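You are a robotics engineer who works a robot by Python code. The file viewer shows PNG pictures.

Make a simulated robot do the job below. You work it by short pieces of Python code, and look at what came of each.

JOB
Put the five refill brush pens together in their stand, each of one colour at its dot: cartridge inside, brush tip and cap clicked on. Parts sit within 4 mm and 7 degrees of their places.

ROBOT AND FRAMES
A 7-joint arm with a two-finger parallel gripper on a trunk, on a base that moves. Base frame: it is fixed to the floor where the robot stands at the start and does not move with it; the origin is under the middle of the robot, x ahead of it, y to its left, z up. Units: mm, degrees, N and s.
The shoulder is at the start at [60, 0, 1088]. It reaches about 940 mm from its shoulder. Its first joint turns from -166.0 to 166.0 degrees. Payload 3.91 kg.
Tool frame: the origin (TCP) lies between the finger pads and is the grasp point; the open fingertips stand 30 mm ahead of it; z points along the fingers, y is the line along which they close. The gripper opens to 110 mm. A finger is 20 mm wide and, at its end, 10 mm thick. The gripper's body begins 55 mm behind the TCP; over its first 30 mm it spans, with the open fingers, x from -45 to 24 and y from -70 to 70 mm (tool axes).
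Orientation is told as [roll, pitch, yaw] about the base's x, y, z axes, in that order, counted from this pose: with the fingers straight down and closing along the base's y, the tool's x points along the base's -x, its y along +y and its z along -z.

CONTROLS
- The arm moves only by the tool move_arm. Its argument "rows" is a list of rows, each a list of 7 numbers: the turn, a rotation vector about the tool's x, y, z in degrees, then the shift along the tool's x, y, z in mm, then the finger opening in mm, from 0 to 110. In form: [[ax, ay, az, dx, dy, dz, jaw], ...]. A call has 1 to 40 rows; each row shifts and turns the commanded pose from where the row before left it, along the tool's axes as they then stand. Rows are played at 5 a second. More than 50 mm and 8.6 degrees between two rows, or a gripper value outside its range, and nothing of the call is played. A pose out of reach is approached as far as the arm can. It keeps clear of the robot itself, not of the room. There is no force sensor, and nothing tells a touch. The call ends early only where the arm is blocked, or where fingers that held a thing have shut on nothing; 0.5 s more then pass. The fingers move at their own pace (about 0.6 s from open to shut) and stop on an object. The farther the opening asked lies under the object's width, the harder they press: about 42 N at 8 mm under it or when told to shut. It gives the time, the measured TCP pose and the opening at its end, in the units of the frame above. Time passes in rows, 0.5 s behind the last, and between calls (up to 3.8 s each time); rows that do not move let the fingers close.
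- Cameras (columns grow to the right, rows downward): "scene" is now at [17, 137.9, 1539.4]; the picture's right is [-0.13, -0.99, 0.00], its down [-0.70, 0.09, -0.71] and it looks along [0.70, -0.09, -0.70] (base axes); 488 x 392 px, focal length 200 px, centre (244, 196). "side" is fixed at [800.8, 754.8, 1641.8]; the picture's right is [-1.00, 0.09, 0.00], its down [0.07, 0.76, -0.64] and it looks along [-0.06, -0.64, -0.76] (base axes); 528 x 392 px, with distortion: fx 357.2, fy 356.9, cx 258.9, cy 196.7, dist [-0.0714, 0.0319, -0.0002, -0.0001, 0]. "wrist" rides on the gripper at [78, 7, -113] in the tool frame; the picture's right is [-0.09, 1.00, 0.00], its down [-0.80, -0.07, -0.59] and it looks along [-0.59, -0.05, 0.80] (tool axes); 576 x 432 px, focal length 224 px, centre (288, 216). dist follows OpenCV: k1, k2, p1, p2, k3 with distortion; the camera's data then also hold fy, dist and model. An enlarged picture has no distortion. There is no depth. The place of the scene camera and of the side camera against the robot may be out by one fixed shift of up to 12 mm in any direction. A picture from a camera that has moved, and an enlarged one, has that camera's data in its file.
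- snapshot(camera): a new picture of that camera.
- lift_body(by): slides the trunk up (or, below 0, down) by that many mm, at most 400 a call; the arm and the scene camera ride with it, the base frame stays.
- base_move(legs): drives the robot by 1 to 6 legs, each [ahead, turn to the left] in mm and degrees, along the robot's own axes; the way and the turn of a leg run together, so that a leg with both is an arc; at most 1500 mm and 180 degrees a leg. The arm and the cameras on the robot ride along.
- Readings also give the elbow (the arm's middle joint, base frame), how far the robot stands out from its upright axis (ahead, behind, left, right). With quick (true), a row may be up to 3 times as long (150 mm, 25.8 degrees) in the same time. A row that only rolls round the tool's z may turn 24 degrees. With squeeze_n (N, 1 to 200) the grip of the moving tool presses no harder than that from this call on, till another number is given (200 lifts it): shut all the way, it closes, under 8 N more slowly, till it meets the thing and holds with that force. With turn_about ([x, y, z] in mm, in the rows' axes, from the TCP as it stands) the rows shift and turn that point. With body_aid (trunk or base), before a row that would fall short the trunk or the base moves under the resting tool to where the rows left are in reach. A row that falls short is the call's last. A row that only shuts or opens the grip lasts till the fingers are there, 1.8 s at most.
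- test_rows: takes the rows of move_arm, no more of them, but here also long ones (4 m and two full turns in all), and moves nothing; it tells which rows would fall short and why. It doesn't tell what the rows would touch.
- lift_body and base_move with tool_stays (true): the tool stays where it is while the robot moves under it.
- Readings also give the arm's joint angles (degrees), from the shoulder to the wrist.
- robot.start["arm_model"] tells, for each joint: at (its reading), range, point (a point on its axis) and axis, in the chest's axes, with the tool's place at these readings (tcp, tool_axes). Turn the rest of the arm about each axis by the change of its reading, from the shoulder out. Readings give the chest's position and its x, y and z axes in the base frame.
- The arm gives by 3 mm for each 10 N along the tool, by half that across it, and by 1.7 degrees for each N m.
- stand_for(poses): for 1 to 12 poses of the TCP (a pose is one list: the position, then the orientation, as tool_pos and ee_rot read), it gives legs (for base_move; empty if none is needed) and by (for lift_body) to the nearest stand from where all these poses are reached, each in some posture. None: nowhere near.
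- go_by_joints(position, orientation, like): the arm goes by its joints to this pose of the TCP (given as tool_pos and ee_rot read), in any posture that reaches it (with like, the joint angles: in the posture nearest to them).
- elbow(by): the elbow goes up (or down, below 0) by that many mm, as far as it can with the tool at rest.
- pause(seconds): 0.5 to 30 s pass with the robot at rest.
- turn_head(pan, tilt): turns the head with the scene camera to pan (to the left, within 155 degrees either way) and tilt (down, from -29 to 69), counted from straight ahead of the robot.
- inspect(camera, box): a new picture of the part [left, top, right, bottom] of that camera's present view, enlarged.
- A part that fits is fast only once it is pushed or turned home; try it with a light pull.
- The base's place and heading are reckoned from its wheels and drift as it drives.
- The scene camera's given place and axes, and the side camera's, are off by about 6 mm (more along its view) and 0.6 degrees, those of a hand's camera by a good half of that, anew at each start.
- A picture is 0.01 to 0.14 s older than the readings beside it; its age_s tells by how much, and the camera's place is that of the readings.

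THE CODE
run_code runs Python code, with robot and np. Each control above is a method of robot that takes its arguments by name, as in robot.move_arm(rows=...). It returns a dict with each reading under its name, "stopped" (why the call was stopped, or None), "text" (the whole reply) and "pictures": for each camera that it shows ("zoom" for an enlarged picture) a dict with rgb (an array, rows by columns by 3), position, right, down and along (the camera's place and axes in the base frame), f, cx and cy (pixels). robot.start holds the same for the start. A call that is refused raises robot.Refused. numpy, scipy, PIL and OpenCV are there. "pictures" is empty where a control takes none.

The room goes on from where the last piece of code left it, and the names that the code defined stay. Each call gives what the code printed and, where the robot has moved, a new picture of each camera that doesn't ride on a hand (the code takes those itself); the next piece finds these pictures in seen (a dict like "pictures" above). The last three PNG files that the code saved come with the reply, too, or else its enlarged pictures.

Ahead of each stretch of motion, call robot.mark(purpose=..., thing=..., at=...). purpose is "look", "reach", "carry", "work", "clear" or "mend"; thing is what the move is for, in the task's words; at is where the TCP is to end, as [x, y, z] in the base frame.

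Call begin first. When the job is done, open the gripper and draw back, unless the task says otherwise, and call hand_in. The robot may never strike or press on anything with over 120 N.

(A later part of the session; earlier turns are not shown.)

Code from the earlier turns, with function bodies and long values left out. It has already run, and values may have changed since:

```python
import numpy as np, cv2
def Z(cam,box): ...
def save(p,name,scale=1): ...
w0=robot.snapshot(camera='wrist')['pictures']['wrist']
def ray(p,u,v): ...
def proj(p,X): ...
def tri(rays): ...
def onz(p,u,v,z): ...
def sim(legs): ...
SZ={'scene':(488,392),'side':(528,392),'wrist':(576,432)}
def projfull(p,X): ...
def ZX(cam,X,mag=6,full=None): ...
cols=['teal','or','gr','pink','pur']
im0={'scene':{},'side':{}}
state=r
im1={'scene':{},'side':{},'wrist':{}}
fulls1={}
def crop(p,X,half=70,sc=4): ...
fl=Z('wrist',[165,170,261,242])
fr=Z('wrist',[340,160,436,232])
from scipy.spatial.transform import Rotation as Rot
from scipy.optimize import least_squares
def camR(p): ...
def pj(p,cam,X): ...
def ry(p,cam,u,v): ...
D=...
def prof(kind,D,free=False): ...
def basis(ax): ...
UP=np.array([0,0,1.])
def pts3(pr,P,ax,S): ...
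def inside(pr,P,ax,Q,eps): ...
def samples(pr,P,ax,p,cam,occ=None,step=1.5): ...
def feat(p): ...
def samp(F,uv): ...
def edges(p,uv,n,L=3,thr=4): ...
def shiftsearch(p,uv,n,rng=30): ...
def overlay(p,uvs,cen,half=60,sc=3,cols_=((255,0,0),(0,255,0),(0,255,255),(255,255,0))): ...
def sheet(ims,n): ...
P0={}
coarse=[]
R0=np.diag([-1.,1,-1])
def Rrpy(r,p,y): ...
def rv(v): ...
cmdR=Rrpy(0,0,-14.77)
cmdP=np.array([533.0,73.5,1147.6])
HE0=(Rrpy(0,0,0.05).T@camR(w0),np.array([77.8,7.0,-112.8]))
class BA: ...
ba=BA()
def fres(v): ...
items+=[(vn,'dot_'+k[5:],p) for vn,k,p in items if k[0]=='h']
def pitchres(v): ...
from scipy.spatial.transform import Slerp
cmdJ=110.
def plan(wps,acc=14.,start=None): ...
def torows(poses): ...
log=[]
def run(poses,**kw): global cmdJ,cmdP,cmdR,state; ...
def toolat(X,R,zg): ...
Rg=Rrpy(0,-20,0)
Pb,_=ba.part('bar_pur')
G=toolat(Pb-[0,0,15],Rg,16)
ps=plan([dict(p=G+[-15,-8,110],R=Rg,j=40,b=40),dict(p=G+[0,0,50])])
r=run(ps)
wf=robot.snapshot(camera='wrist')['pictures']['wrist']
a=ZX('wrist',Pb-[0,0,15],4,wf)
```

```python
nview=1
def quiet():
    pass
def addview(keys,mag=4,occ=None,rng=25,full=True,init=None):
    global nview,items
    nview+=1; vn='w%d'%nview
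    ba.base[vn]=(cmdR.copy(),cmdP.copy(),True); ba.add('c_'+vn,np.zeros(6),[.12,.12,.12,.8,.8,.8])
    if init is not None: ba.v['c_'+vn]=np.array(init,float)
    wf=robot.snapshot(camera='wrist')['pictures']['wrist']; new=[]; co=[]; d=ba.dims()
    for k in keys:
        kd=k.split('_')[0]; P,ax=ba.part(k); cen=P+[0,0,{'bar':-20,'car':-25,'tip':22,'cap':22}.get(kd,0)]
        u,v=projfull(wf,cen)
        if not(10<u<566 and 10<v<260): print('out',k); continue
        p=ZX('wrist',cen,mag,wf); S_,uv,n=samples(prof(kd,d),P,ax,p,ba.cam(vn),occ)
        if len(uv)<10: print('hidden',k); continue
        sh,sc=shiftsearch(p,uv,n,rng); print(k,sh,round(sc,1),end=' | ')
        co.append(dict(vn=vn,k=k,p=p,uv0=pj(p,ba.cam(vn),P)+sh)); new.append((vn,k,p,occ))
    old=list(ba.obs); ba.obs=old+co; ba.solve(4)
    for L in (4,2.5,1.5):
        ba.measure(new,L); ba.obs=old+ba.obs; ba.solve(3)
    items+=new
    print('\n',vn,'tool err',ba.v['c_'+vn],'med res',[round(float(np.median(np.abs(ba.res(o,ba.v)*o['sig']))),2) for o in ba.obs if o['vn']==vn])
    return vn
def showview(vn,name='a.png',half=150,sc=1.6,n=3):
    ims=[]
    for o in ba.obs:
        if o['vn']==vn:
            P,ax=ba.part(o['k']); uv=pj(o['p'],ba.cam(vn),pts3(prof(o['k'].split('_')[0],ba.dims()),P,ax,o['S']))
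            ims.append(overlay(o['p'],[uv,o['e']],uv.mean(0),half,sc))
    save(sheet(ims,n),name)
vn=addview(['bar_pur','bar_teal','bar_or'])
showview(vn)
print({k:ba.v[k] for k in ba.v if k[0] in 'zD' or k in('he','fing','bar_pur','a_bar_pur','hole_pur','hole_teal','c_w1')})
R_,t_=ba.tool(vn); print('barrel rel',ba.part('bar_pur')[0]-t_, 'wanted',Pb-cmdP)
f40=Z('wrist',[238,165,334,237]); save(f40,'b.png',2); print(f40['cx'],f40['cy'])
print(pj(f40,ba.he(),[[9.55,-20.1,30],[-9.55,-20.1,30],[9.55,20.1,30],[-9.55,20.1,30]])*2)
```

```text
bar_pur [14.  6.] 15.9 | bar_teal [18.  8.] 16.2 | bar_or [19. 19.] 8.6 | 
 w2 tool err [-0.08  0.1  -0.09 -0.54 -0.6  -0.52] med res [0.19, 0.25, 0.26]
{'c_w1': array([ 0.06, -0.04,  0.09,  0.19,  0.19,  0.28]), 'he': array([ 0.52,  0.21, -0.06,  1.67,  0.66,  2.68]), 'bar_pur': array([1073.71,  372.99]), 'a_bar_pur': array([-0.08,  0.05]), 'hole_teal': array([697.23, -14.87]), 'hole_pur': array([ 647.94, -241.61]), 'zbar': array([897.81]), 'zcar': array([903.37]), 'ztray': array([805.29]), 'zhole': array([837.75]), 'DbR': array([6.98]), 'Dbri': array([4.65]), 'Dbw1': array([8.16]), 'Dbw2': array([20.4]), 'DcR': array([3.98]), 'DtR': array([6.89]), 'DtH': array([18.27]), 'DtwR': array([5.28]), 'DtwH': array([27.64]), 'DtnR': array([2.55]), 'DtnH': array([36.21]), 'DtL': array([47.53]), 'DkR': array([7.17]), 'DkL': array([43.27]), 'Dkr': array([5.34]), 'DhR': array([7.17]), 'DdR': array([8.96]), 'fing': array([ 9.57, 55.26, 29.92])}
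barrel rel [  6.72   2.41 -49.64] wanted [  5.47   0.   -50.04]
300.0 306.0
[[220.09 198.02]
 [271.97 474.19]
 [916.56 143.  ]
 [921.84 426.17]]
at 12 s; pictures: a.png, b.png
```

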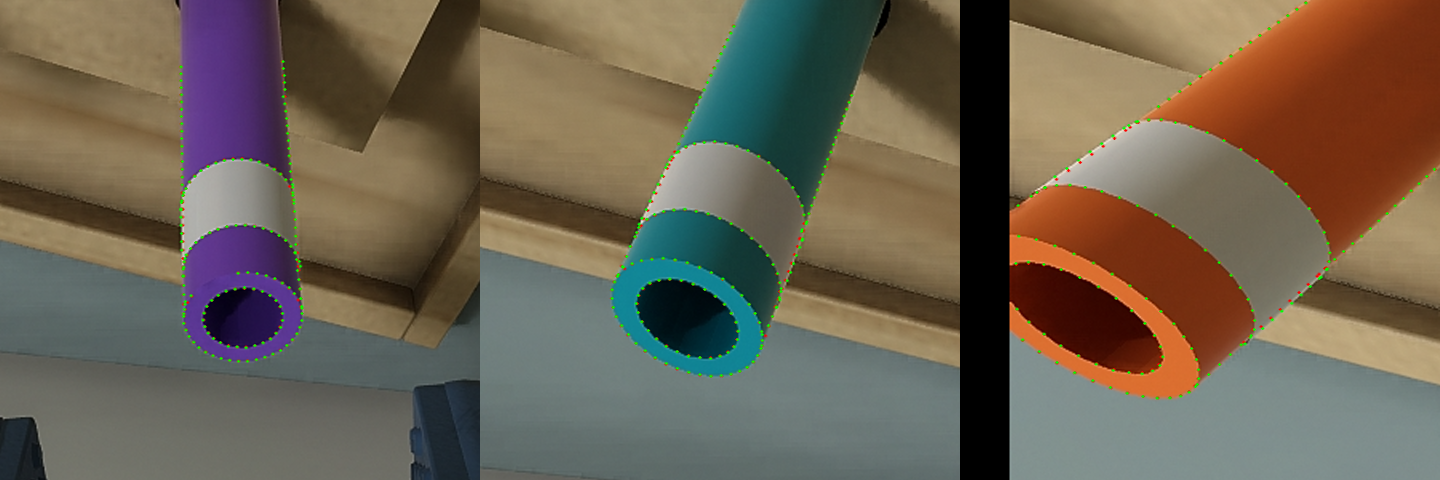

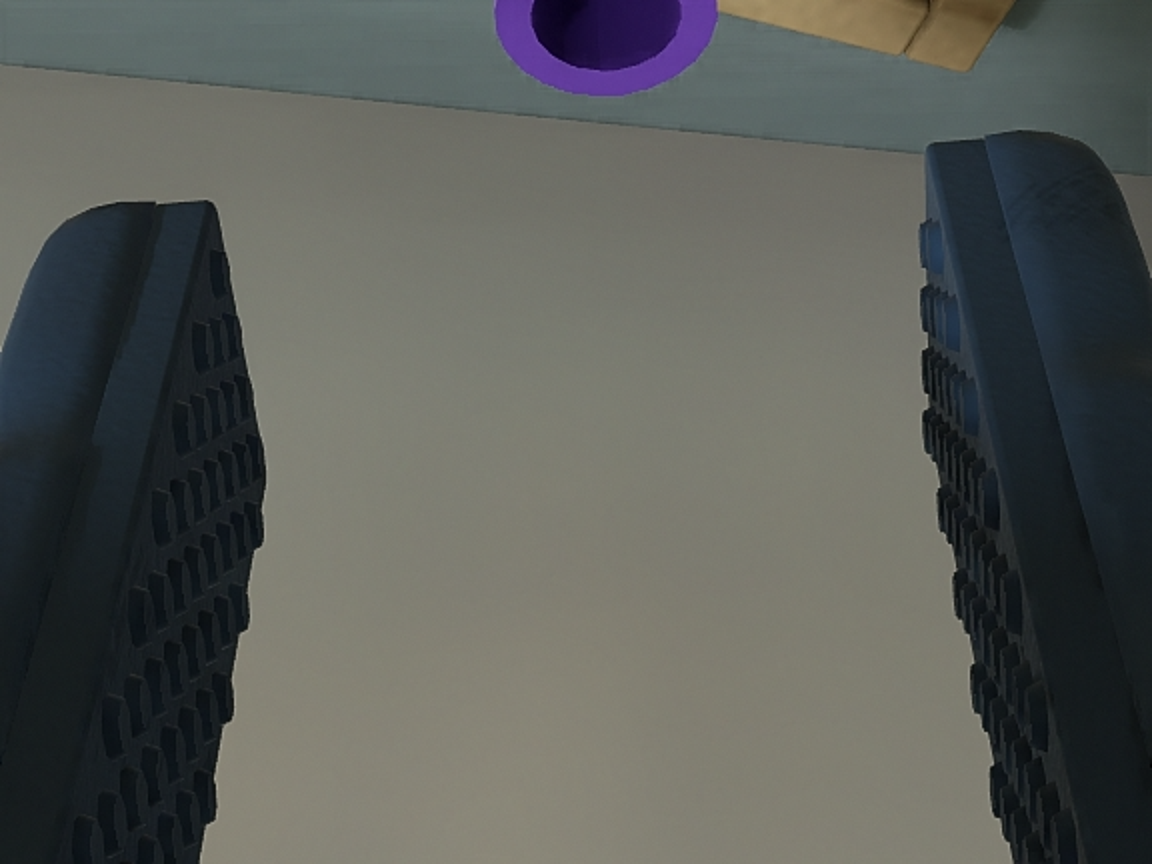

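```python
ba.pri['fing']=(np.array([10,55.55,30.]),np.array([1.5,.2,.3]))
def fres2(v):
    w,y,z=v['fing']; y=y-35.1
    return (pj(f40,ba.he(v),[[w,-y,z],[w,y,z]])-np.array([[214.5,199],[925,142]])/2).ravel()
ba.extra.append((fres2,['fing','he'])); ba.solve(3); print(ba.v['he'],ba.v['fing'],fres(ba.v),fres2(ba.v))
e=ba.v['c_'+vn]; Pb,_=ba.part('bar_pur'); G=toolat(Pb-[0,0,15],Rg,16)-e[3:]
print(G)
ps=plan([dict(p=G,v=20,j=30)]); ps+=[(G,Rg,30.),(G,Rg,0.)]
r=run(ps,squeeze_n=25)
wf=robot.snapshot(camera='wrist')['pictures']['wrist']
a=ZX('wrist',Pb-[0,0,30],3,wf); save(a,'a.png',2)
```

```text
[ 0.53  0.23 -0.06  2.34  0.64  1.49] [ 9.66 55.74 29.94] [ 0.95 -0.39 -0.55  0.13  0.24 -0.05  0.18  0.1 ] [-0.17 -0.15 -0.65  0.34]
[1067.7   373.63  899.27]
rows 6 t 14.6 cmd [1067.7   373.63  899.27] read-cmd [ 1.1  -0.93  1.03] [-0.19  0.   -0.17] open 12.4 stopped None chest z 1087.4
at 15 s; pictures: scene, side, a.png
```

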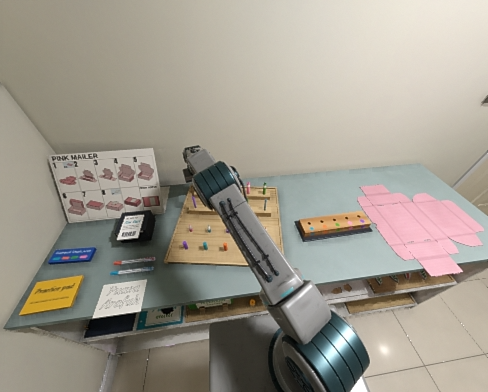

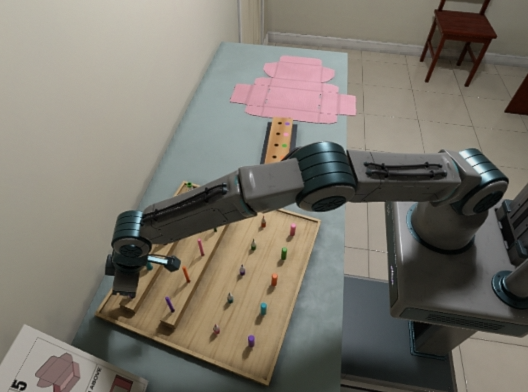

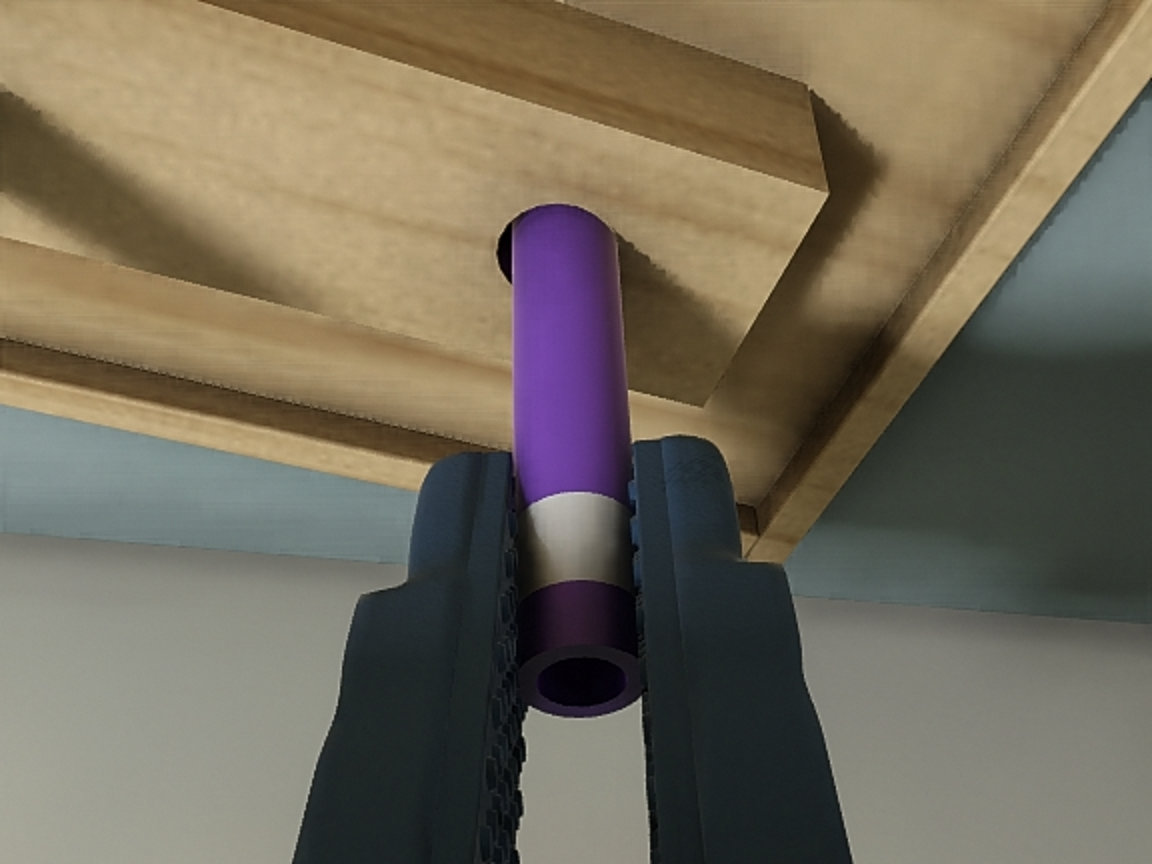

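```python
vn=addview(['bar_teal','bar_or'],mag=3)
Hp,_=ba.part('hole_pur'); Rs=Rrpy(0,-20,-42)
T=toolat(Hp+[0,0,92.5-15+12],Rs,16)
robot.mark(purpose='carry',thing='purple barrel',at=[float(x) for x in T-[0,0,40]])
ps=plan([dict(p=G+[0,-.6,35],v=18),dict(p=G+[0,-.6,135],b=35),dict(p=T+[0,0,65],R=Rs,b=35),dict(p=T,v=30)])
print(robot.test_rows(rows=torows(ps))['text'])
print(np.array([q[0] for q in ps]))
r=run(ps); print(r['joint angles'])
wf=robot.snapshot(camera='wrist')['pictures']['wrist']
a=ZX('wrist',Hp+[0,0,40],2.5,wf); save(a,'a.png',2)
b=ZX('side',Hp+[0,0,40],6); save(b,'b.png',2)
c=ZX('scene',Hp+[0,0,40],6); save(c,'c.png',2)
```

```text
bar_teal [-9. -5.] 15.6 | out bar_or

 w3 tool err [-0.07  0.06  0.01  0.72  0.73  0.26] med res [0.2]
every row is in reach
[[1067.7   373.51  906.2 ]
 [1067.7   373.21  923.5 ]
 [1067.7   373.03  942.53]
 [1067.7   373.03  972.94]
 [1064.81  368.87 1015.4 ]
 [1040.54  334.01 1031.55]
 [1013.86  295.66 1031.02]
 [ 987.17  257.32 1029.41]
 [ 960.48  218.97 1027.8 ]
 [ 933.79  180.63 1026.19]
 [ 907.11  142.28 1024.58]
 [ 880.42  103.94 1022.97]
 [ 853.73   65.59 1021.36]
 [ 827.05   27.25 1019.74]
 [ 800.36  -11.1  1018.13]
 [ 773.67  -49.44 1016.52]
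 [ 746.98  -87.79 1014.91]
 [ 720.3  -126.13 1013.3 ]
 [ 693.61 -164.47 1011.69]
 [ 667.75 -201.63 1008.59]
 [ 649.62 -227.67  997.02]
 [ 642.77 -237.52  971.32]
 [ 642.77 -237.52  950.54]
 [ 642.77 -237.52  943.62]]
rows 24 t 19.9 cmd [ 642.77 -237.52  943.62] read-cmd [ 0.13 -3.18  0.98] [-0.21  0.19  0.1 ] open 12.3 stopped None chest z 1087.6
[32.8, 42.2, -18.2, 92.6, 35.4, 31.7, -45.4]
at 20 s; pictures: scene, side, a.png, b.png, c.png
```

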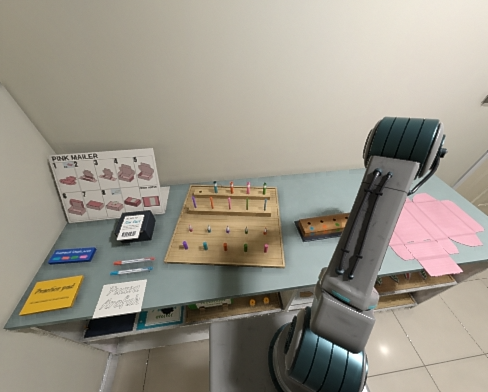

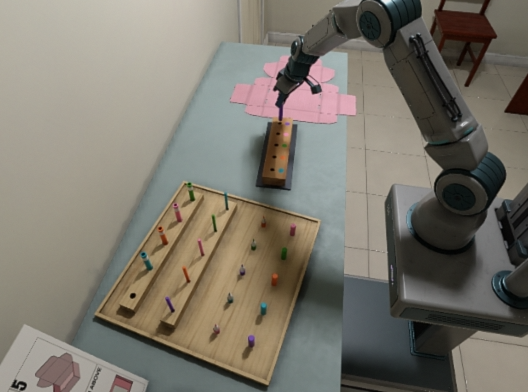

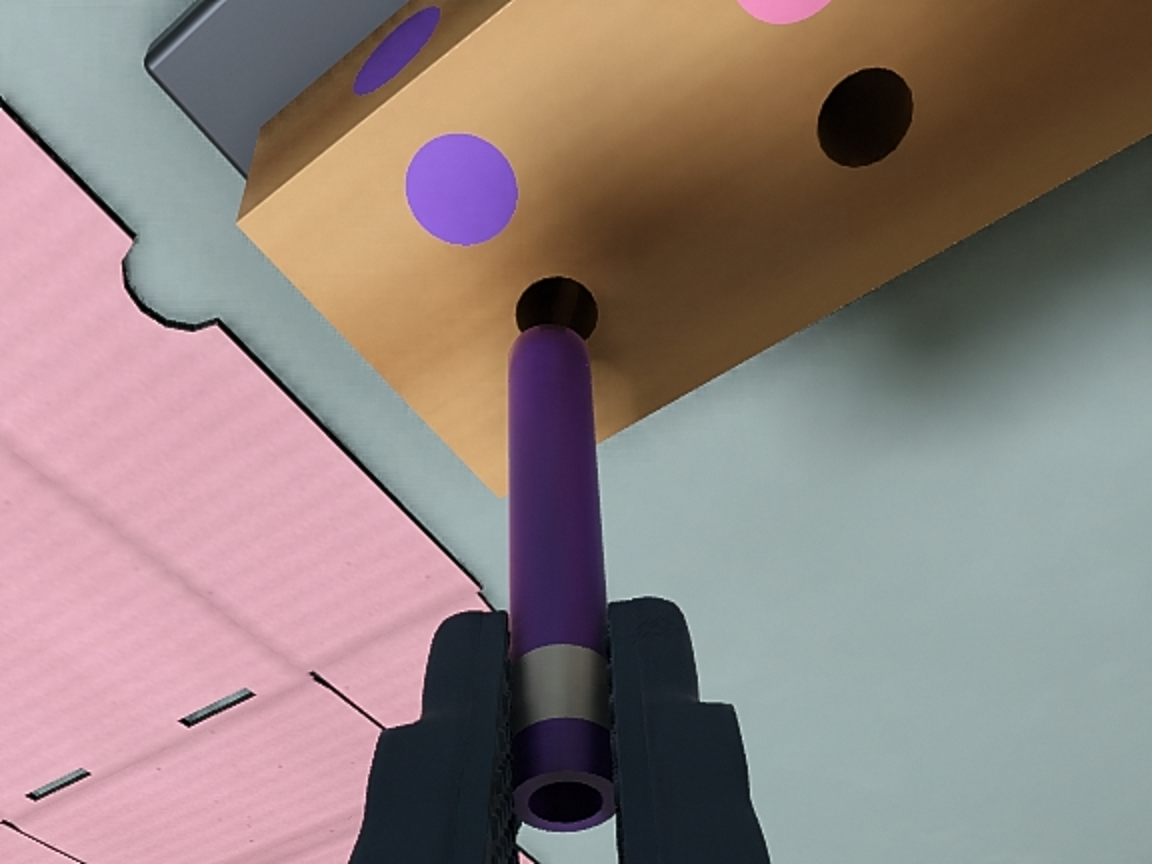

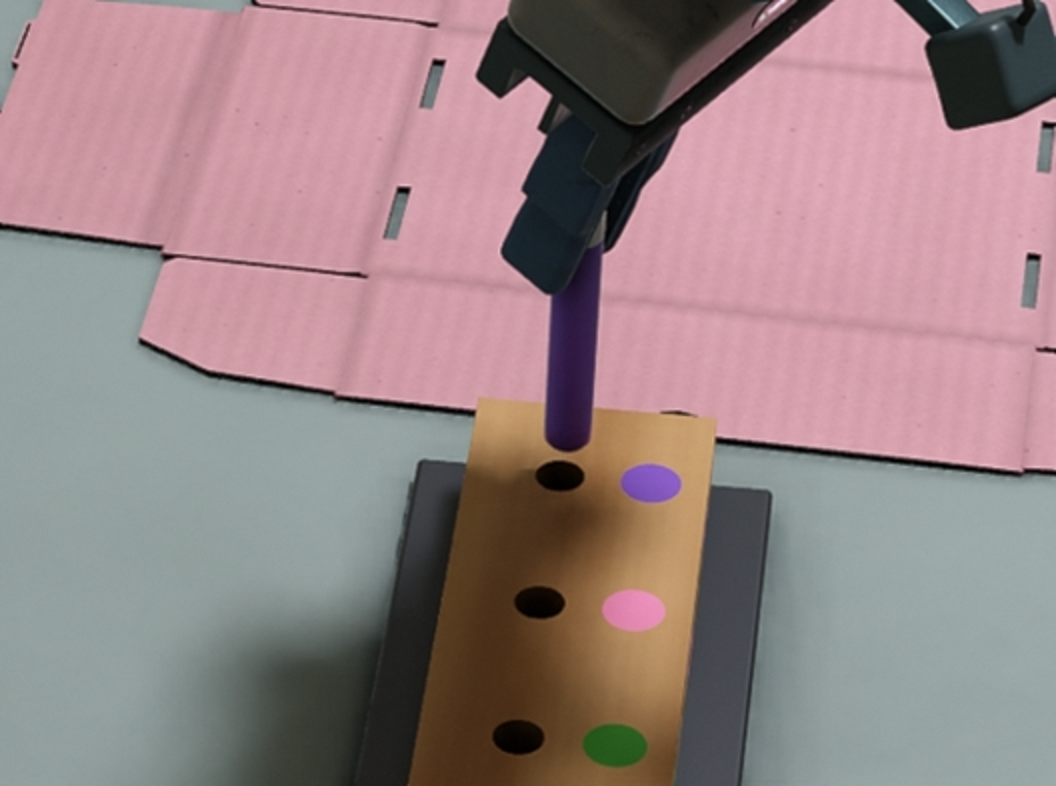

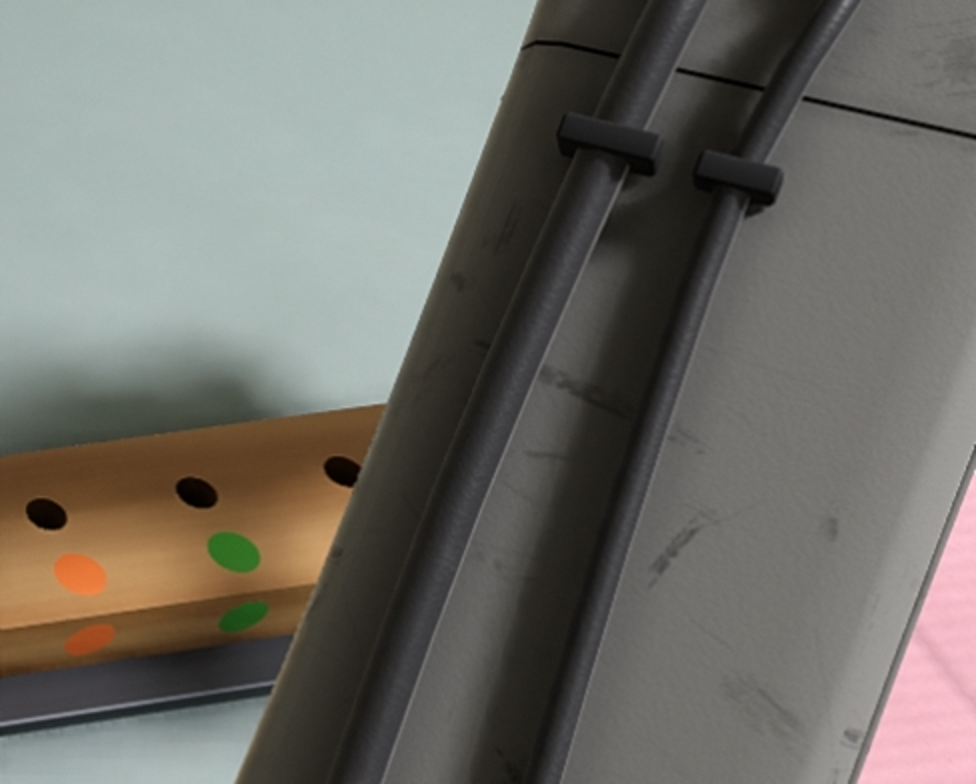

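```python
def handocc(R,t,op,parts=(),m=0.25):
    def occ(X,v):
        Xt=(X-t)@R; vt=v@R; out=np.zeros(len(X),bool); h=op/2-m
        for lo,hi in [([-10.5,h,-60],[10.5,h+12,30.6]),([-10.5,-h-12,-60],[10.5,-h,30.6]),([-11.5,h+1,-60],[11.5,h+19,10]),([-11.5,-h-19,-60],[11.5,-h-1,10]),([-45,-75,-100],[24,75,-54])]:
            with np.errstate(all='ignore'):
                a=(np.array(lo)-Xt)/vt; b=(np.array(hi)-Xt)/vt
            t0=np.minimum(a,b).max(1); t1=np.maximum(a,b).min(1); out|=(t1>np.maximum(t0,0))
        for pr,P,ax in parts:
            ts=np.arange(1,160,1.); out|=inside(pr,P,ax,X[:,None]+v[:,None]*ts[:,None],-1.0).any(1)
        return out
    return occ
D.update(bL=92.5,bt=5.,btr=5.5)
_prof=prof
def prof(kind,D,free=False):
    if kind=='bar' and free: return [(D['btr'],-D['bL'],2),(D['bR'],-D['bL']+D['bt'],2)]+_prof('bar',D)[1:]
    return _prof(kind,D,free)
def fitpart(pf,P,ax,vs,dfree=(),Ls=(5,3,2,1.5),prior=(3,3,3,2,2),search=0,name=None,verbose=True):
    """pf(d)->profile ; vs: list of (picture,cam,occ)"""
    d=ba.dims(); x0=np.r_[P,np.degrees(ax[:2]/ax[2]),[d[k] for k in dfree]]; x=x0.copy(); sg=np.r_[prior,[2]*len(dfree)]
    def un(x):
        dd=dict(d); dd.update(zip(dfree,x[5:])); return pf(dd),x[:3],np.r_[np.radians(x[3:5]),1]
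    if search:
        tg=[]
        for p,cam,occ in vs:
            S_,uv,n=samples(*un(x),p,cam,occ)
            if len(uv)>12: sh,_=shiftsearch(p,uv,n,int(search*p['f']/np.linalg.norm(P-cam[1]))+1); tg.append((p,cam,pj(p,cam,P)+sh))
        x[:3]=least_squares(lambda q:np.r_[np.concatenate([pj(p,c,q)-u for p,c,u in tg])/2,(q-P)/sg[:3]],P).x
    for L in Ls:
        ob=[]
        for p,cam,occ in vs:
            S_,uv,n=samples(*un(x),p,cam,occ,step=1.0)
            if len(uv)<4: continue
            scl=p['f']/((x[:3]-cam[1])@cam[0][:,2]); e,ok,_=edges(p,uv,n,L*max(1,scl/3),3)
            if ok.sum()>3: ob.append((p,cam,S_[ok],e[ok],n[ok],.5*max(1,scl/4)))
        def f(x):
            u=un(x); return np.concatenate([(((pj(p,c,pts3(*u,S_))-e)*n).sum(1)+ba.v['bias_'+p['cam']])/s for p,c,S_,e,n,s in ob])
        for _ in range(6):
            r_=f(x); J=np.array([(f(x+np.eye(len(x))[i]*1e-4)-r_)/1e-4 for i in range(len(x))]).T; w=1/(1+(r_/(L/2))**2)
            H=J.T@(J*w[:,None])+np.diag(1/sg**2); x=x-np.linalg.solve(H,J.T@(r_*w)+(x-x0)/sg**2)
    if verbose: print('fit',x,'sd',np.sqrt(np.diag(np.linalg.inv(H))),'med',round(float(np.median(np.abs(f(x)))),2),'n',[len(o[2]) for o in ob])
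    global lastims
    lastims=[]
    for p,c,S_,e,n,s in ob:
        uv=pj(p,c,pts3(*un(x),S_)); half=max(50,np.ptp(uv,axis=0).max()/2+25)
        lastims.append(overlay(p,[uv,e],(uv.min(0)+uv.max(0))/2,half,220/half))
    if name: save(sheet(lastims,3),name)
    return x[:3].copy(),un(x)[2],dict(zip(dfree,x[5:]))
d=ba.dims(); Pn=Hp+[0,0,104.5]
oc=handocc(cmdR,cmdP,13,[(prof('bar',d,True),Pn+[-1,-1,-1],UP)])
vn=addview(['hole_pur','dot_pur','hole_pink','dot_pink','hole_gr'],mag=4,occ=oc)
Rt,tt=ba.tool(vn); oc=handocc(Rt,tt,13.5)
pw1=ZX('wrist',Pn-[0,0,65],5,wf); pw2=ZX('wrist',Pn-[0,0,20],5,wf)
Ph,axh,dd=fitpart(lambda d:prof('bar',d,True),Pn+ba.v['c_'+vn][3:],UP,[(pw1,ba.cam(vn),oc),(pw2,ba.cam(vn),oc),(b,ba.cam('side'),oc)],('bL','bt','btr'),search=3,name='a.png')
Hp,_=ba.part('hole_pur'); print('hole',Hp,'foot-hole',Ph-axh*dd['bL']-Hp,'in tool',Rt.T@(Ph-tt),Rt.T@axh,ba.v['he'],ba.v['DhR'])
save(pw1,'b.png',2)
```

```text
hole_pur [ 6. -6.] 16.5 | dot_pur [ 7. -7.] 19.5 | hole_pink [ 9. -5.] 15.4 | dot_pink [12. -8.] 15.3 | hole_gr [14. -5.] 13.4 | 
 w4 tool err [-0.14  0.09  0.23 -0.08 -1.05 -0.13] med res [0.2, 0.05, 0.16, 0.07, 0.33]
fit [ 645.38 -240.81  943.45    0.27    0.23   90.7     1.22    6.59] sd [0.06 0.07 0.07 0.06 0.06 0.19 0.31 0.11] med 0.34 n [143, 202, 167]
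hole [ 646.61 -240.53  839.24] foot-hole [-1.65 -0.64 13.51] in tool [-3.27  0.12  1.23] [-0.34  0.   -0.94] [ 0.54  0.22 -0.09  2.25  0.7   1.63] [7.25]
at 20 s; pictures: a.png, b.png
```

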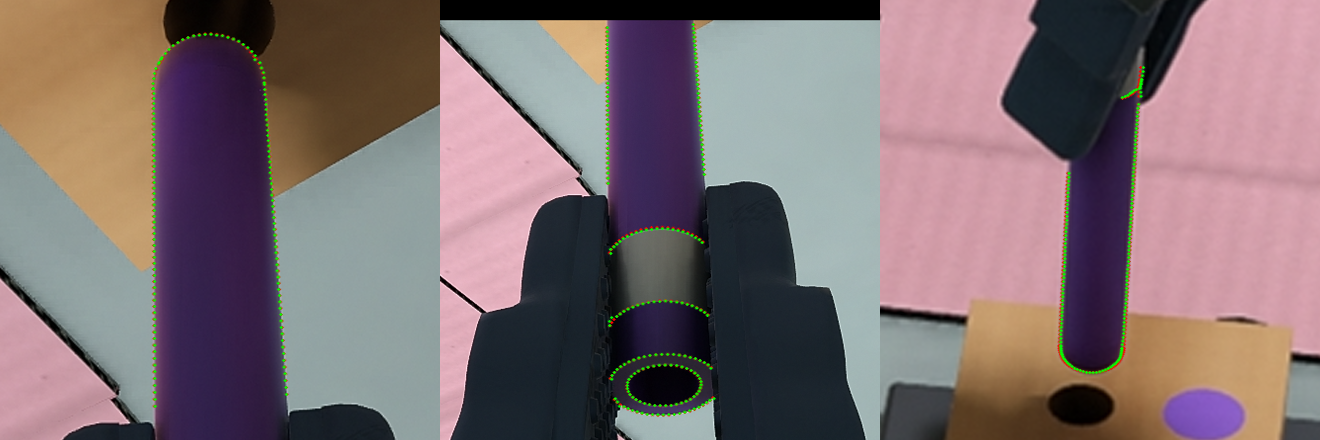

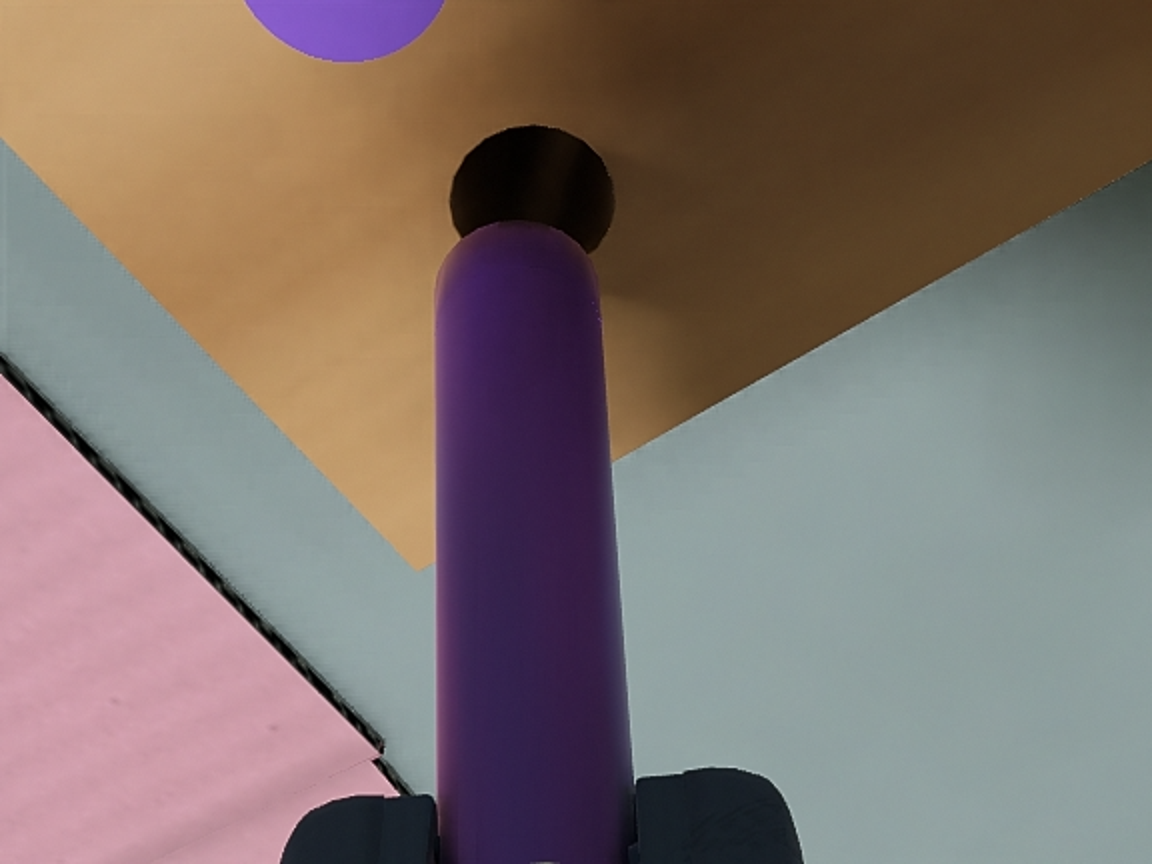

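```python
D.update(bL=92.,bt=2.2,btr=5.6)
def locate(keys,mag=4,occ=None,init=np.zeros(6),rng=20,wf=None,verbose=True):
    """hand pose from wrist pictures of known marks, the rest of the fit held fixed"""
    wf=wf or robot.snapshot(camera='wrist')['pictures']['wrist']; d=ba.dims(); Rh,th=ba.he(); sg=np.array([.15,.15,.15,1.2,1.2,1.2])
    def camf(e): R=rv(e[:3])@cmdR; return R@Rh,cmdP+e[3:]+R@th
    x=np.array(init,float); its=[];co=[]
    for k in keys:
        kd=k.split('_')[0]; P,ax=ba.part(k); cen=P+[0,0,{'bar':-20,'car':-25,'tip':22,'cap':22}.get(kd,0)]
        u,v=projfull(wf,cen)
        if not(10<u<566 and 10<v<255): continue
        p=ZX('wrist',cen,mag,wf); S_,uv,n=samples(prof(kd,d),P,ax,p,camf(x),occ)
        if len(uv)<10: continue
        sh,sc=shiftsearch(p,uv,n,rng); co.append((p,P,pj(p,camf(x),P)+sh)); its.append((k,prof(kd,d),P,ax,p))
    x=least_squares(lambda e:np.r_[np.concatenate([pj(p,camf(e),P)-u for p,P,u in co])/1.5,e/sg],x,loss='soft_l1').x
    for L in (4,2.5,1.5):
        ob=[]
        for k,pr,P,ax,p in its:
            cam=camf(x); S_,uv,n=samples(pr,P,ax,p,cam,occ); scl=p['f']/((P-cam[1])@cam[0][:,2])
            e,ok,_=edges(p,uv,n,L*max(1,scl/3),3); ob.append((p,pts3(pr,P,ax,S_[ok]),e[ok],n[ok],.7*max(1,scl/4)))
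        def fs(e): c=camf(e); return [(((pj(p,c,X)-ee)*n).sum(1)+ba.v['bias_wrist'])/s for p,X,ee,n,s in ob]
        f=lambda e:np.concatenate(fs(e))
        for _ in range(5):
            r_=f(x); J=np.array([(f(x+np.eye(6)[i]*1e-4)-r_)/1e-4 for i in range(6)]).T; w=1/(1+(r_/.7)**2)
            x=x-np.linalg.solve(J.T@(J*w[:,None])+np.diag(1/sg**2),J.T@(r_*w)+x/sg**2)
    if verbose: print('hand err',x,{i[0]:round(float(np.median(np.abs(r_))),2) for i,r_ in zip(its,fs(x))})
    global lastloc; lastloc=(cmdR.copy(),cmdP.copy(),x.copy(),[(i[0],i[4],occ) for i in its])
    return rv(x[:3])@cmdR,cmdP+x[3:],camf(x),wf
def keep():
    global nview,items
    nview+=1; vn='w%d'%nview; R,t,x,its=lastloc
    ba.base[vn]=(R,t,True); ba.add('c_'+vn,np.zeros(6),[.12,.12,.12,.8,.8,.8]); ba.v['c_'+vn]=x.copy()
    new=[(vn,k,p,oc) for k,p,oc in its]; old=list(ba.obs); ba.measure(new,1.5); ba.obs=old+ba.obs; ba.solve(3); items+=new
    return vn
placed={}
def standparts():
    d=ba.dims(); return [([(7.3,0,0),(7.3,h,0)],ba.part('hole_'+c)[0],UP) for c,h in placed.items()]
def marks(): return ['dot_'+c for c in cols]+['hole_'+c for c in cols if c not in placed]
def measbar(c,inh,name='a.png'):
    d=ba.dims(); Pn=cmdP+cmdR@inh[0]; an=cmdR@inh[1]
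    Rt,tt,cam,wf=locate(marks(),occ=handocc(cmdR,cmdP,13,[(prof('bar',d,True),Pn+o,an) for o in([1,1,-1],[-1,-1,-1])]+standparts()))
    Pn=tt+Rt@inh[0]; an=Rt@inh[1]; oc=handocc(Rt,tt,13.5,standparts())
    vs=[(ZX('wrist',Pn-[0,0,65],5,wf),cam,oc),(ZX('wrist',Pn-[0,0,20],5,wf),cam,oc),(ZX('side',Pn-[0,0,65],6),ba.cam('side'),oc)]
    Ph,axh,_=fitpart(lambda d:prof('bar',d,True),Pn,an,vs,search=2.5,name=name)
    Hp,_=ba.part('hole_'+c); off=Ph-axh*d['bL']-Hp
    print('foot-hole',off,'top-hole',Ph-Hp,'in tool',Rt.T@(Ph-tt))
    return off,Ph,axh,(Rt.T@(Ph-tt),Rt.T@axh)
inh=(Rt.T@(Ph-tt),Rt.T@axh)
r=run(plan([dict(p=cmdP+[1.55,.55,-9.5],v=8)]))
off,Ph,axh,inh=measbar('pur',inh)
```

```text
rows 2 t 20.6 cmd [ 644.32 -236.97  934.12] read-cmd [-0.72 -2.53  0.18] [ 0.34 -0.04  0.2 ] open 12.3 stopped None chest z 1087.5
hand err [ 0.22 -0.03  0.19  0.25 -0.11  0.17] {'dot_pink': 0.17, 'dot_pur': 0.08, 'hole_gr': 0.26, 'hole_pink': 0.2, 'hole_pur': 0.11}
fit [ 647.27 -239.33  934.23    0.2    -0.18] sd [0.05 0.05 0.05 0.04 0.04] med 0.35 n [151, 201, 139]
foot-hole [0.35 1.5  2.98] top-hole [ 0.66  1.2  94.98] in tool [-3.28  0.12  1.25]
at 21 s; pictures: scene, side, a.png
```

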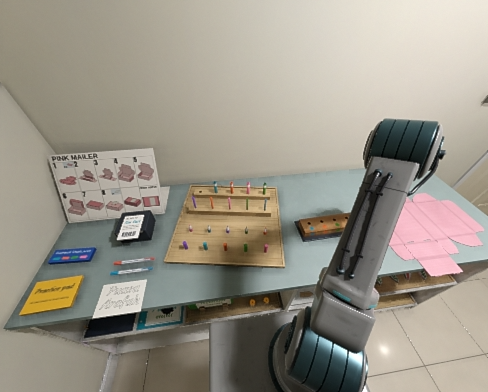

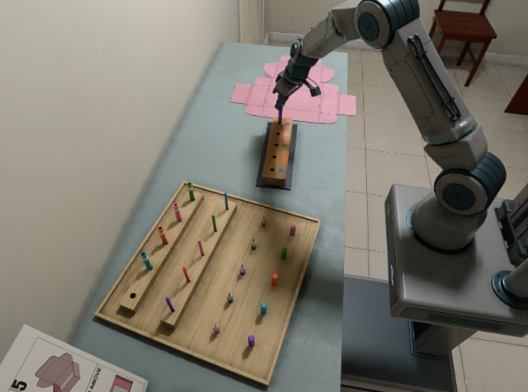

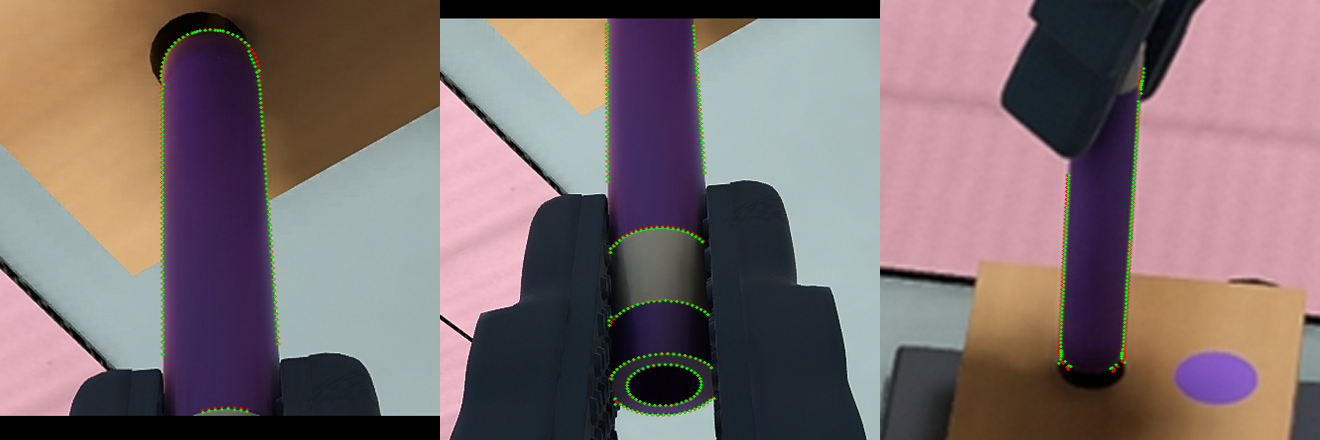

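```python
am=robot.start['arm_model']; Rc=Rot.from_euler('z',-14.77,degrees=True).as_matrix(); tc=np.array([533.0,73.5,1147.6])-Rc@np.array(am['tcp'])
def fk(q,jac=False):
    R=np.eye(3);t=np.zeros(3);A=[]
    for i in range(7):
        a=np.array(am['axis'][i]); a=a/np.linalg.norm(a); p=np.array(am['point'][i]); A.append((Rc@R@a,Rc@(R@p+t)+tc))
        Ri=rv(a*(q[i]-am['at'][i])); t=R@(p-Ri@p)+t; R=R@Ri
    P=Rc@(R@np.array(am['tcp'])+t)+tc; Q=Rc@R@R0
    if jac: return P,Q,np.array([np.r_[a,np.radians(1)*np.cross(a,P-p)] for a,p in A]).T
    return P,Q
for cp,cr,r_ in log:
    P,Q,J=fk(r_['joint angles'],True); e=np.r_[Rot.from_matrix(Q@cr.T).as_rotvec(degrees=True),P-cp]
    print(r_['joint angles'],e,np.linalg.pinv(J)@e)
print(J)
print(np.linalg.pinv(J)@(lastloc[2]-ba.v['c_w4']), np.linalg.svd(J)[2][-1], np.linalg.pinv(J)@[0,0,0,0,0,-10])
```

```text
[-28.6, 61.8, -17.7, 51.7, 16.9, 48.6, -0.9] [-0.16  0.07 -0.24 -0.17 -3.02 -0.48] [ 0.11  0.01 -0.14  0.09 -0.06  0.01  0.06]
[-28.6, 65.9, -16.9, 51.5, 17.1, 44.7, -0.6] [-0.2   0.13 -0.2   1.41 -0.85 -0.76] [ 0.02  0.47 -0.25 -0.85 -0.12  0.54  0.38]
[32.8, 42.2, -18.2, 92.6, 35.4, 31.7, -45.4] [-0.23  0.15  0.13  0.05 -2.11  0.02] [-0.01  0.2  -0.12 -0.36 -0.16  0.02 -0.02]
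[33.2, 43.1, -17.5, 92.6, 35.9, 31.2, -45.7] [ 0.31  0.08  0.06 -0.17 -1.12 -0.4 ] [ 0.11  0.25 -0.07 -0.47 -0.11  0.58  0.1 ]
[[  0.     0.74   0.46   0.86   0.22   0.97   0.25]
 [  0.     0.67  -0.51   0.48  -0.69   0.07  -0.22]
 [ -1.     0.     0.73  -0.21  -0.68   0.24  -0.94]
 [ -9.24  -1.79   8.1   -4.48   1.79  -0.04  -0.  ]
 [ -5.76   1.99   5.43   5.53   0.13   3.48  -0.  ]
 [ -0.   -10.72  -1.3   -5.84   0.45  -0.84  -0.  ]]
[ 0.07 -0.04  0.07 -0.05  0.07  0.38  0.08] [ 0.36 -0.08  0.53 -0.   -0.61 -0.16  0.43] [ 0.47  0.86  0.69  0.17  0.56 -1.09 -0.69]
at 21 s; pictures: none, as the robot has not moved
```

```python
keep()
p1=cmdP+[-.4,-1.4,-2.0]
r=run(plan([dict(p=p1,v=2),dict(p=p1+[0,0,-5],v=3),dict(p=p1+[0,0,-25],v=7)]))
D['bL_keep']=92.
def rackocc(oc,z):
    return lambda X,v:(X[:,2]<z+1)|(oc(X,v) if oc else False)
def measbar2(c,inh,name='a.png'):
    d=ba.dims(); Pn=cmdP+cmdR@inh[0]; an=cmdR@inh[1]
    Rt,tt,cam,wf=locate([k for k in marks() if k!='hole_'+c],occ=handocc(cmdR,cmdP,13,[(prof('bar',d,True),Pn+o,an) for o in([1,1,-1],[-1,-1,-1])]+standparts()))
    Hp,_=ba.part('hole_'+c); Pn=tt+Rt@inh[0]; an=Rt@inh[1]; oc=rackocc(handocc(Rt,tt,13.5,standparts()),Hp[2]+5)
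    vs=[(ZX('wrist',Pn-[0,0,55],5,wf),cam,oc),(ZX('wrist',Pn-[0,0,20],5,wf),cam,oc),(ZX('side',Pn-[0,0,55],6),ba.cam('side'),oc)]
    Ph,axh,_=fitpart(lambda d:prof('bar',d,True),Pn,an,vs,search=4,name=name)
    print('foot-hole',Ph-axh*d['bL']-Hp,'top-hole',Ph-Hp,'in tool',Rt.T@(Ph-tt))
    return Ph,axh
Ph,axh=measbar2('pur',inh)
```

```text
rows 7 t 22.3 cmd [ 643.92 -238.37  907.12] read-cmd [ 0.08 -1.73 -0.12] [ 0.21 -0.05  0.17] open 12.3 stopped None chest z 1088.1
hand err [ 0.16 -0.06  0.14  0.1   0.16 -0.13] {'dot_pink': 0.1, 'dot_pur': 0.07, 'hole_gr': 0.12, 'hole_pink': 0.12}
fit [ 646.74 -240.52  906.92   -0.02    0.01] sd [0.08 0.08 0.08 0.1  0.1 ] med 0.4 n [76, 186, 72]
foot-hole [  0.23   0.08 -24.23] top-hole [ 0.21  0.1  67.77] in tool [-3.33  0.1   1.28]
at 22 s; pictures: scene, side, a.png
```

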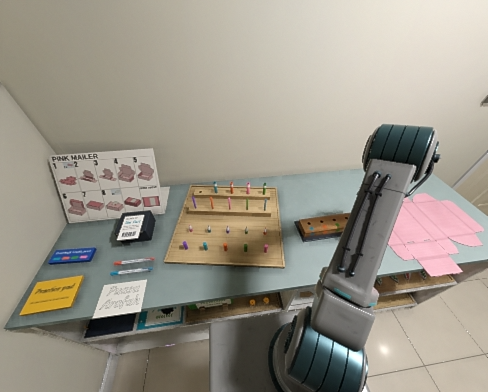

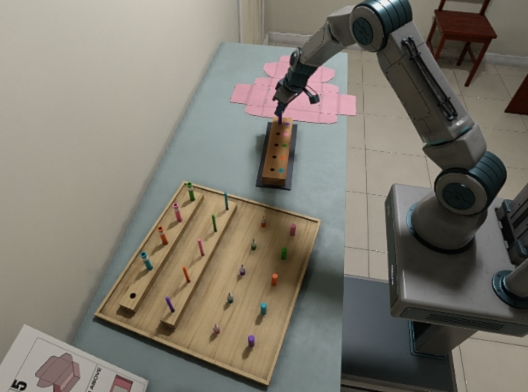

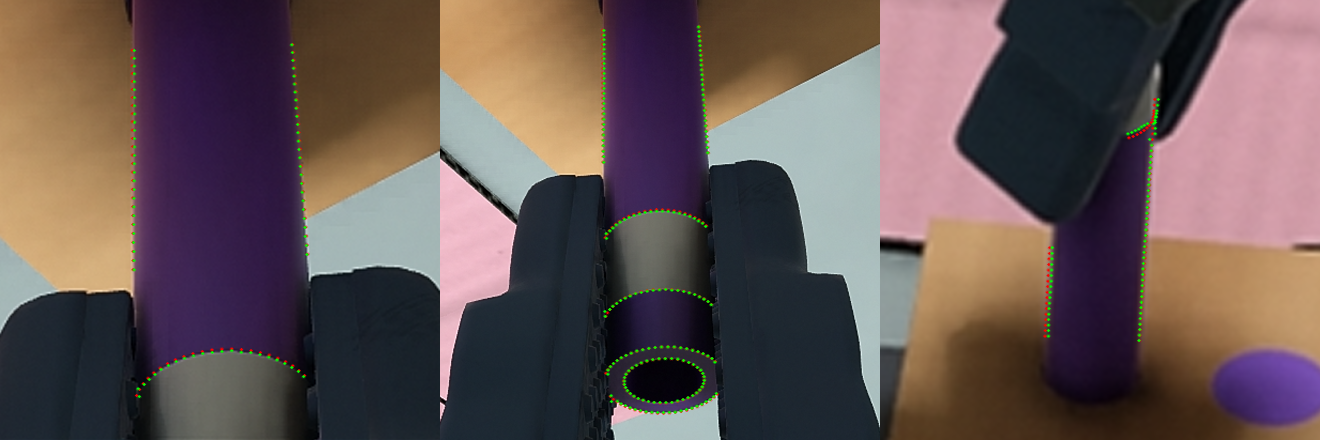

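```python
r=run(plan([dict(p=cmdP+[-.1,0,-9],v=3)]))
Ph,axh=measbar2('pur',inh)
```

```text
rows 4 t 23.3 cmd [ 643.82 -238.37  898.12] read-cmd [ 1.68 -2.13  0.68] [0.27 0.02 0.17] open 12.3 stopped None chest z 1088.1
hand err [ 0.2  -0.04  0.13  0.4  -0.28  1.17] {'dot_pink': 0.09, 'dot_pur': 0.06, 'hole_gr': 0.19, 'hole_pink': 0.11}
fit [ 647.02 -241.03  899.14   -0.17    0.1 ] sd [0.08 0.08 0.08 0.11 0.11] med 0.38 n [60, 170, 53]
foot-hole [  0.77  -0.57 -32.01] top-hole [ 0.49 -0.42 59.99] in tool [-3.41  0.09  1.39]
at 23 s; pictures: scene, side, a.png
```

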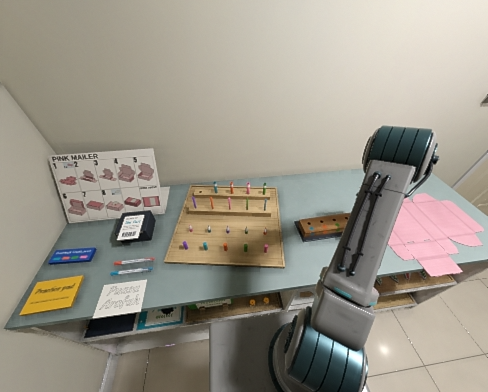

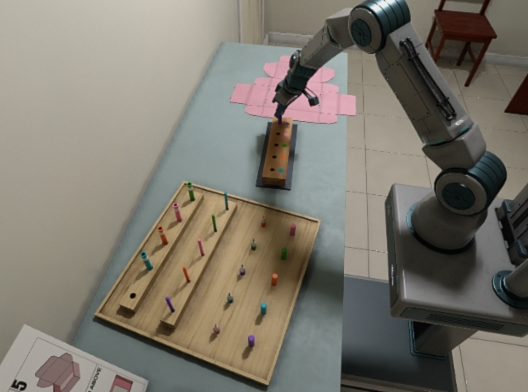

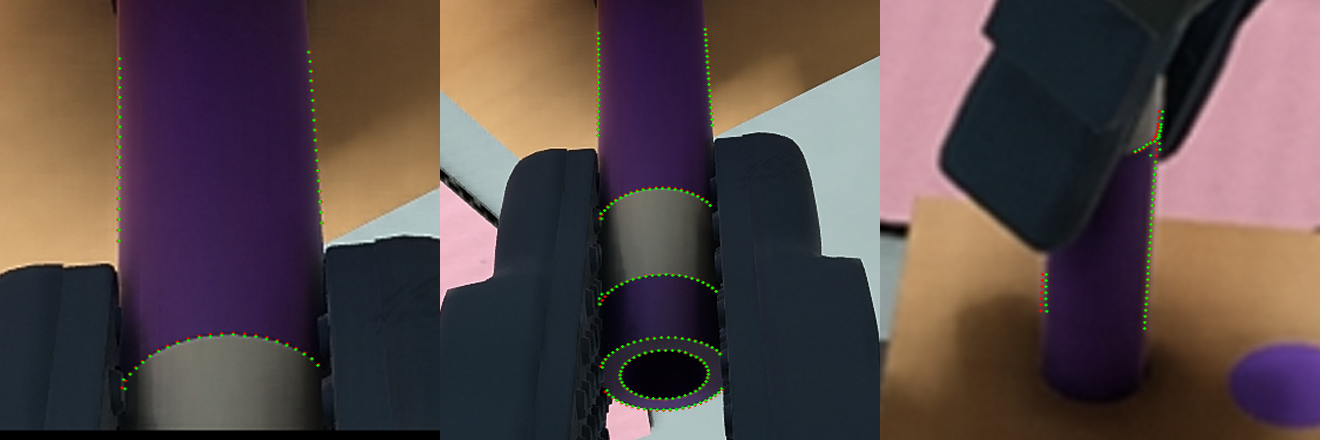

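```python
NM=dict(pur='purple',pink='pink',gr='green',teal='teal'); NM['or']='orange'
fl_=lambda x:[round(float(a),1) for a in x]
def ok(r):
    if r['stopped']: raise RuntimeError('stopped: '+str(r['stopped']))
def release(thing,up=48,j=32):
    robot.mark(purpose='clear',thing=thing,at=fl_(cmdP+[0,0,up]))
    ps=[(cmdP.copy(),cmdR.copy(),float(j))]+plan([dict(p=cmdP+[0,0,up],j=j,v=30)])
    ok(run(ps))
def sidecheck(k,P=None,ax=None,pf=None,verbose=False):
    kd=k.split('_')[0]
    if P is None: P,ax=ba.part(k)
    p=ZX('side',P+[0,0,{'bar':-20,'car':-25,'tip':22,'cap':22}.get(kd,0)],6)
    Q,a,_=fitpart(pf or (lambda d:prof(kd,d)),P,ax,[(p,ba.cam('side'),None)],prior=(3,3,.02,1,.3),Ls=(3,2,1.5),verbose=verbose)
    print('side check',k,Q-P,np.degrees(a[:2])); return Q,a
YG=dict(pur=0,teal=-5,pink=-15,gr=-20); YG['or']=-10
YS=dict(pur=-42,pink=-42,gr=-42,teal=-40); YS['or']=-40
def getbar(c):
    global inh
    Pb,_=ba.part('bar_'+c); Q,_=sidecheck('bar_'+c); assert np.linalg.norm(Q-Pb)<1.5
    Rg=Rrpy(0,-20,YG[c]); G=toolat(Pb-[0,0,15],Rg,16)-[.3,.3,0]
    robot.mark(purpose='reach',thing=NM[c]+' barrel',at=fl_(G))
    u=(G-cmdP)*[1,1,0]; u/=np.linalg.norm(u)
    ps=plan([dict(p=cmdP+u*40+[0,0,28],b=40),dict(p=G+[0,0,85],R=Rg,b=30),dict(p=G+[0,0,10],v=28),dict(p=G,v=9)])
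    ps+=[(G,Rg,cmdJ),(G,Rg,0.)]
    r=run(ps,squeeze_n=25); ok(r); assert 11<r['opening']<14.5
    inh=(Rg.T@(Pb-G),Rg.T@UP)
    Hp,_=ba.part('hole_'+c); Rs=Rrpy(0,-20,YS[c]); T=toolat(Hp+[0,0,92-15+5],Rs,16)-[.2,.2,0]
    robot.mark(purpose='carry',thing=NM[c]+' barrel',at=fl_(T-[0,0,37]))
    ps=plan([dict(p=G+[0,0,35],v=18),dict(p=G+[0,0,135],b=35),dict(p=T+[0,0,80],R=Rs,b=35),dict(p=T+[0,0,8],v=30),dict(p=T,v=5)])
    r=run(ps); ok(r)
    off,Ph,axh,inh=measbar(c,inh)
    return off,Ph-Hp
release('purple barrel'); placed['pur']=60
off,top=getbar('pink')
```

```text
rows 5 t 25.0 cmd [ 643.82 -238.37  946.12] read-cmd [-0.72 -2.23 -0.72] [ 0.21 -0.05  0.17] open 31.7 stopped None chest z 1088.1
side check bar_pink [ 0.1  -0.03  0.  ] [-0.05  0.35]
rows 20 t 29.9 cmd [967.11 155.31 899.14] read-cmd [-0.91 -0.41  0.66] [0.23 0.14 0.07] open 13.1 stopped None chest z 1086.6
rows 20 t 34.3 cmd [ 654.62 -180.64  936.18] read-cmd [-0.32 -2.46 -1.78] [-0.06 -0.21  0.13] open 13.1 stopped None chest z 1086.6
hand err [ 0.1  -0.18  0.17  0.33 -0.66 -2.06] {'dot_gr': 0.41, 'dot_pink': 0.36, 'dot_pur': 0.13, 'hole_or': 0.2, 'hole_gr': 0.16, 'hole_pink': 0.34}
fit [ 659.66 -185.46  934.97   -0.22   -0.25] sd [0.06 0.06 0.05 0.04 0.04] med 0.35 n [139, 199, 138]
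foot-hole [ 1.13 -0.96  3.83] top-hole [ 0.77 -1.36 95.83] in tool [-6.2   0.03  1.36]
at 34 s; pictures: scene, side, a.png
```

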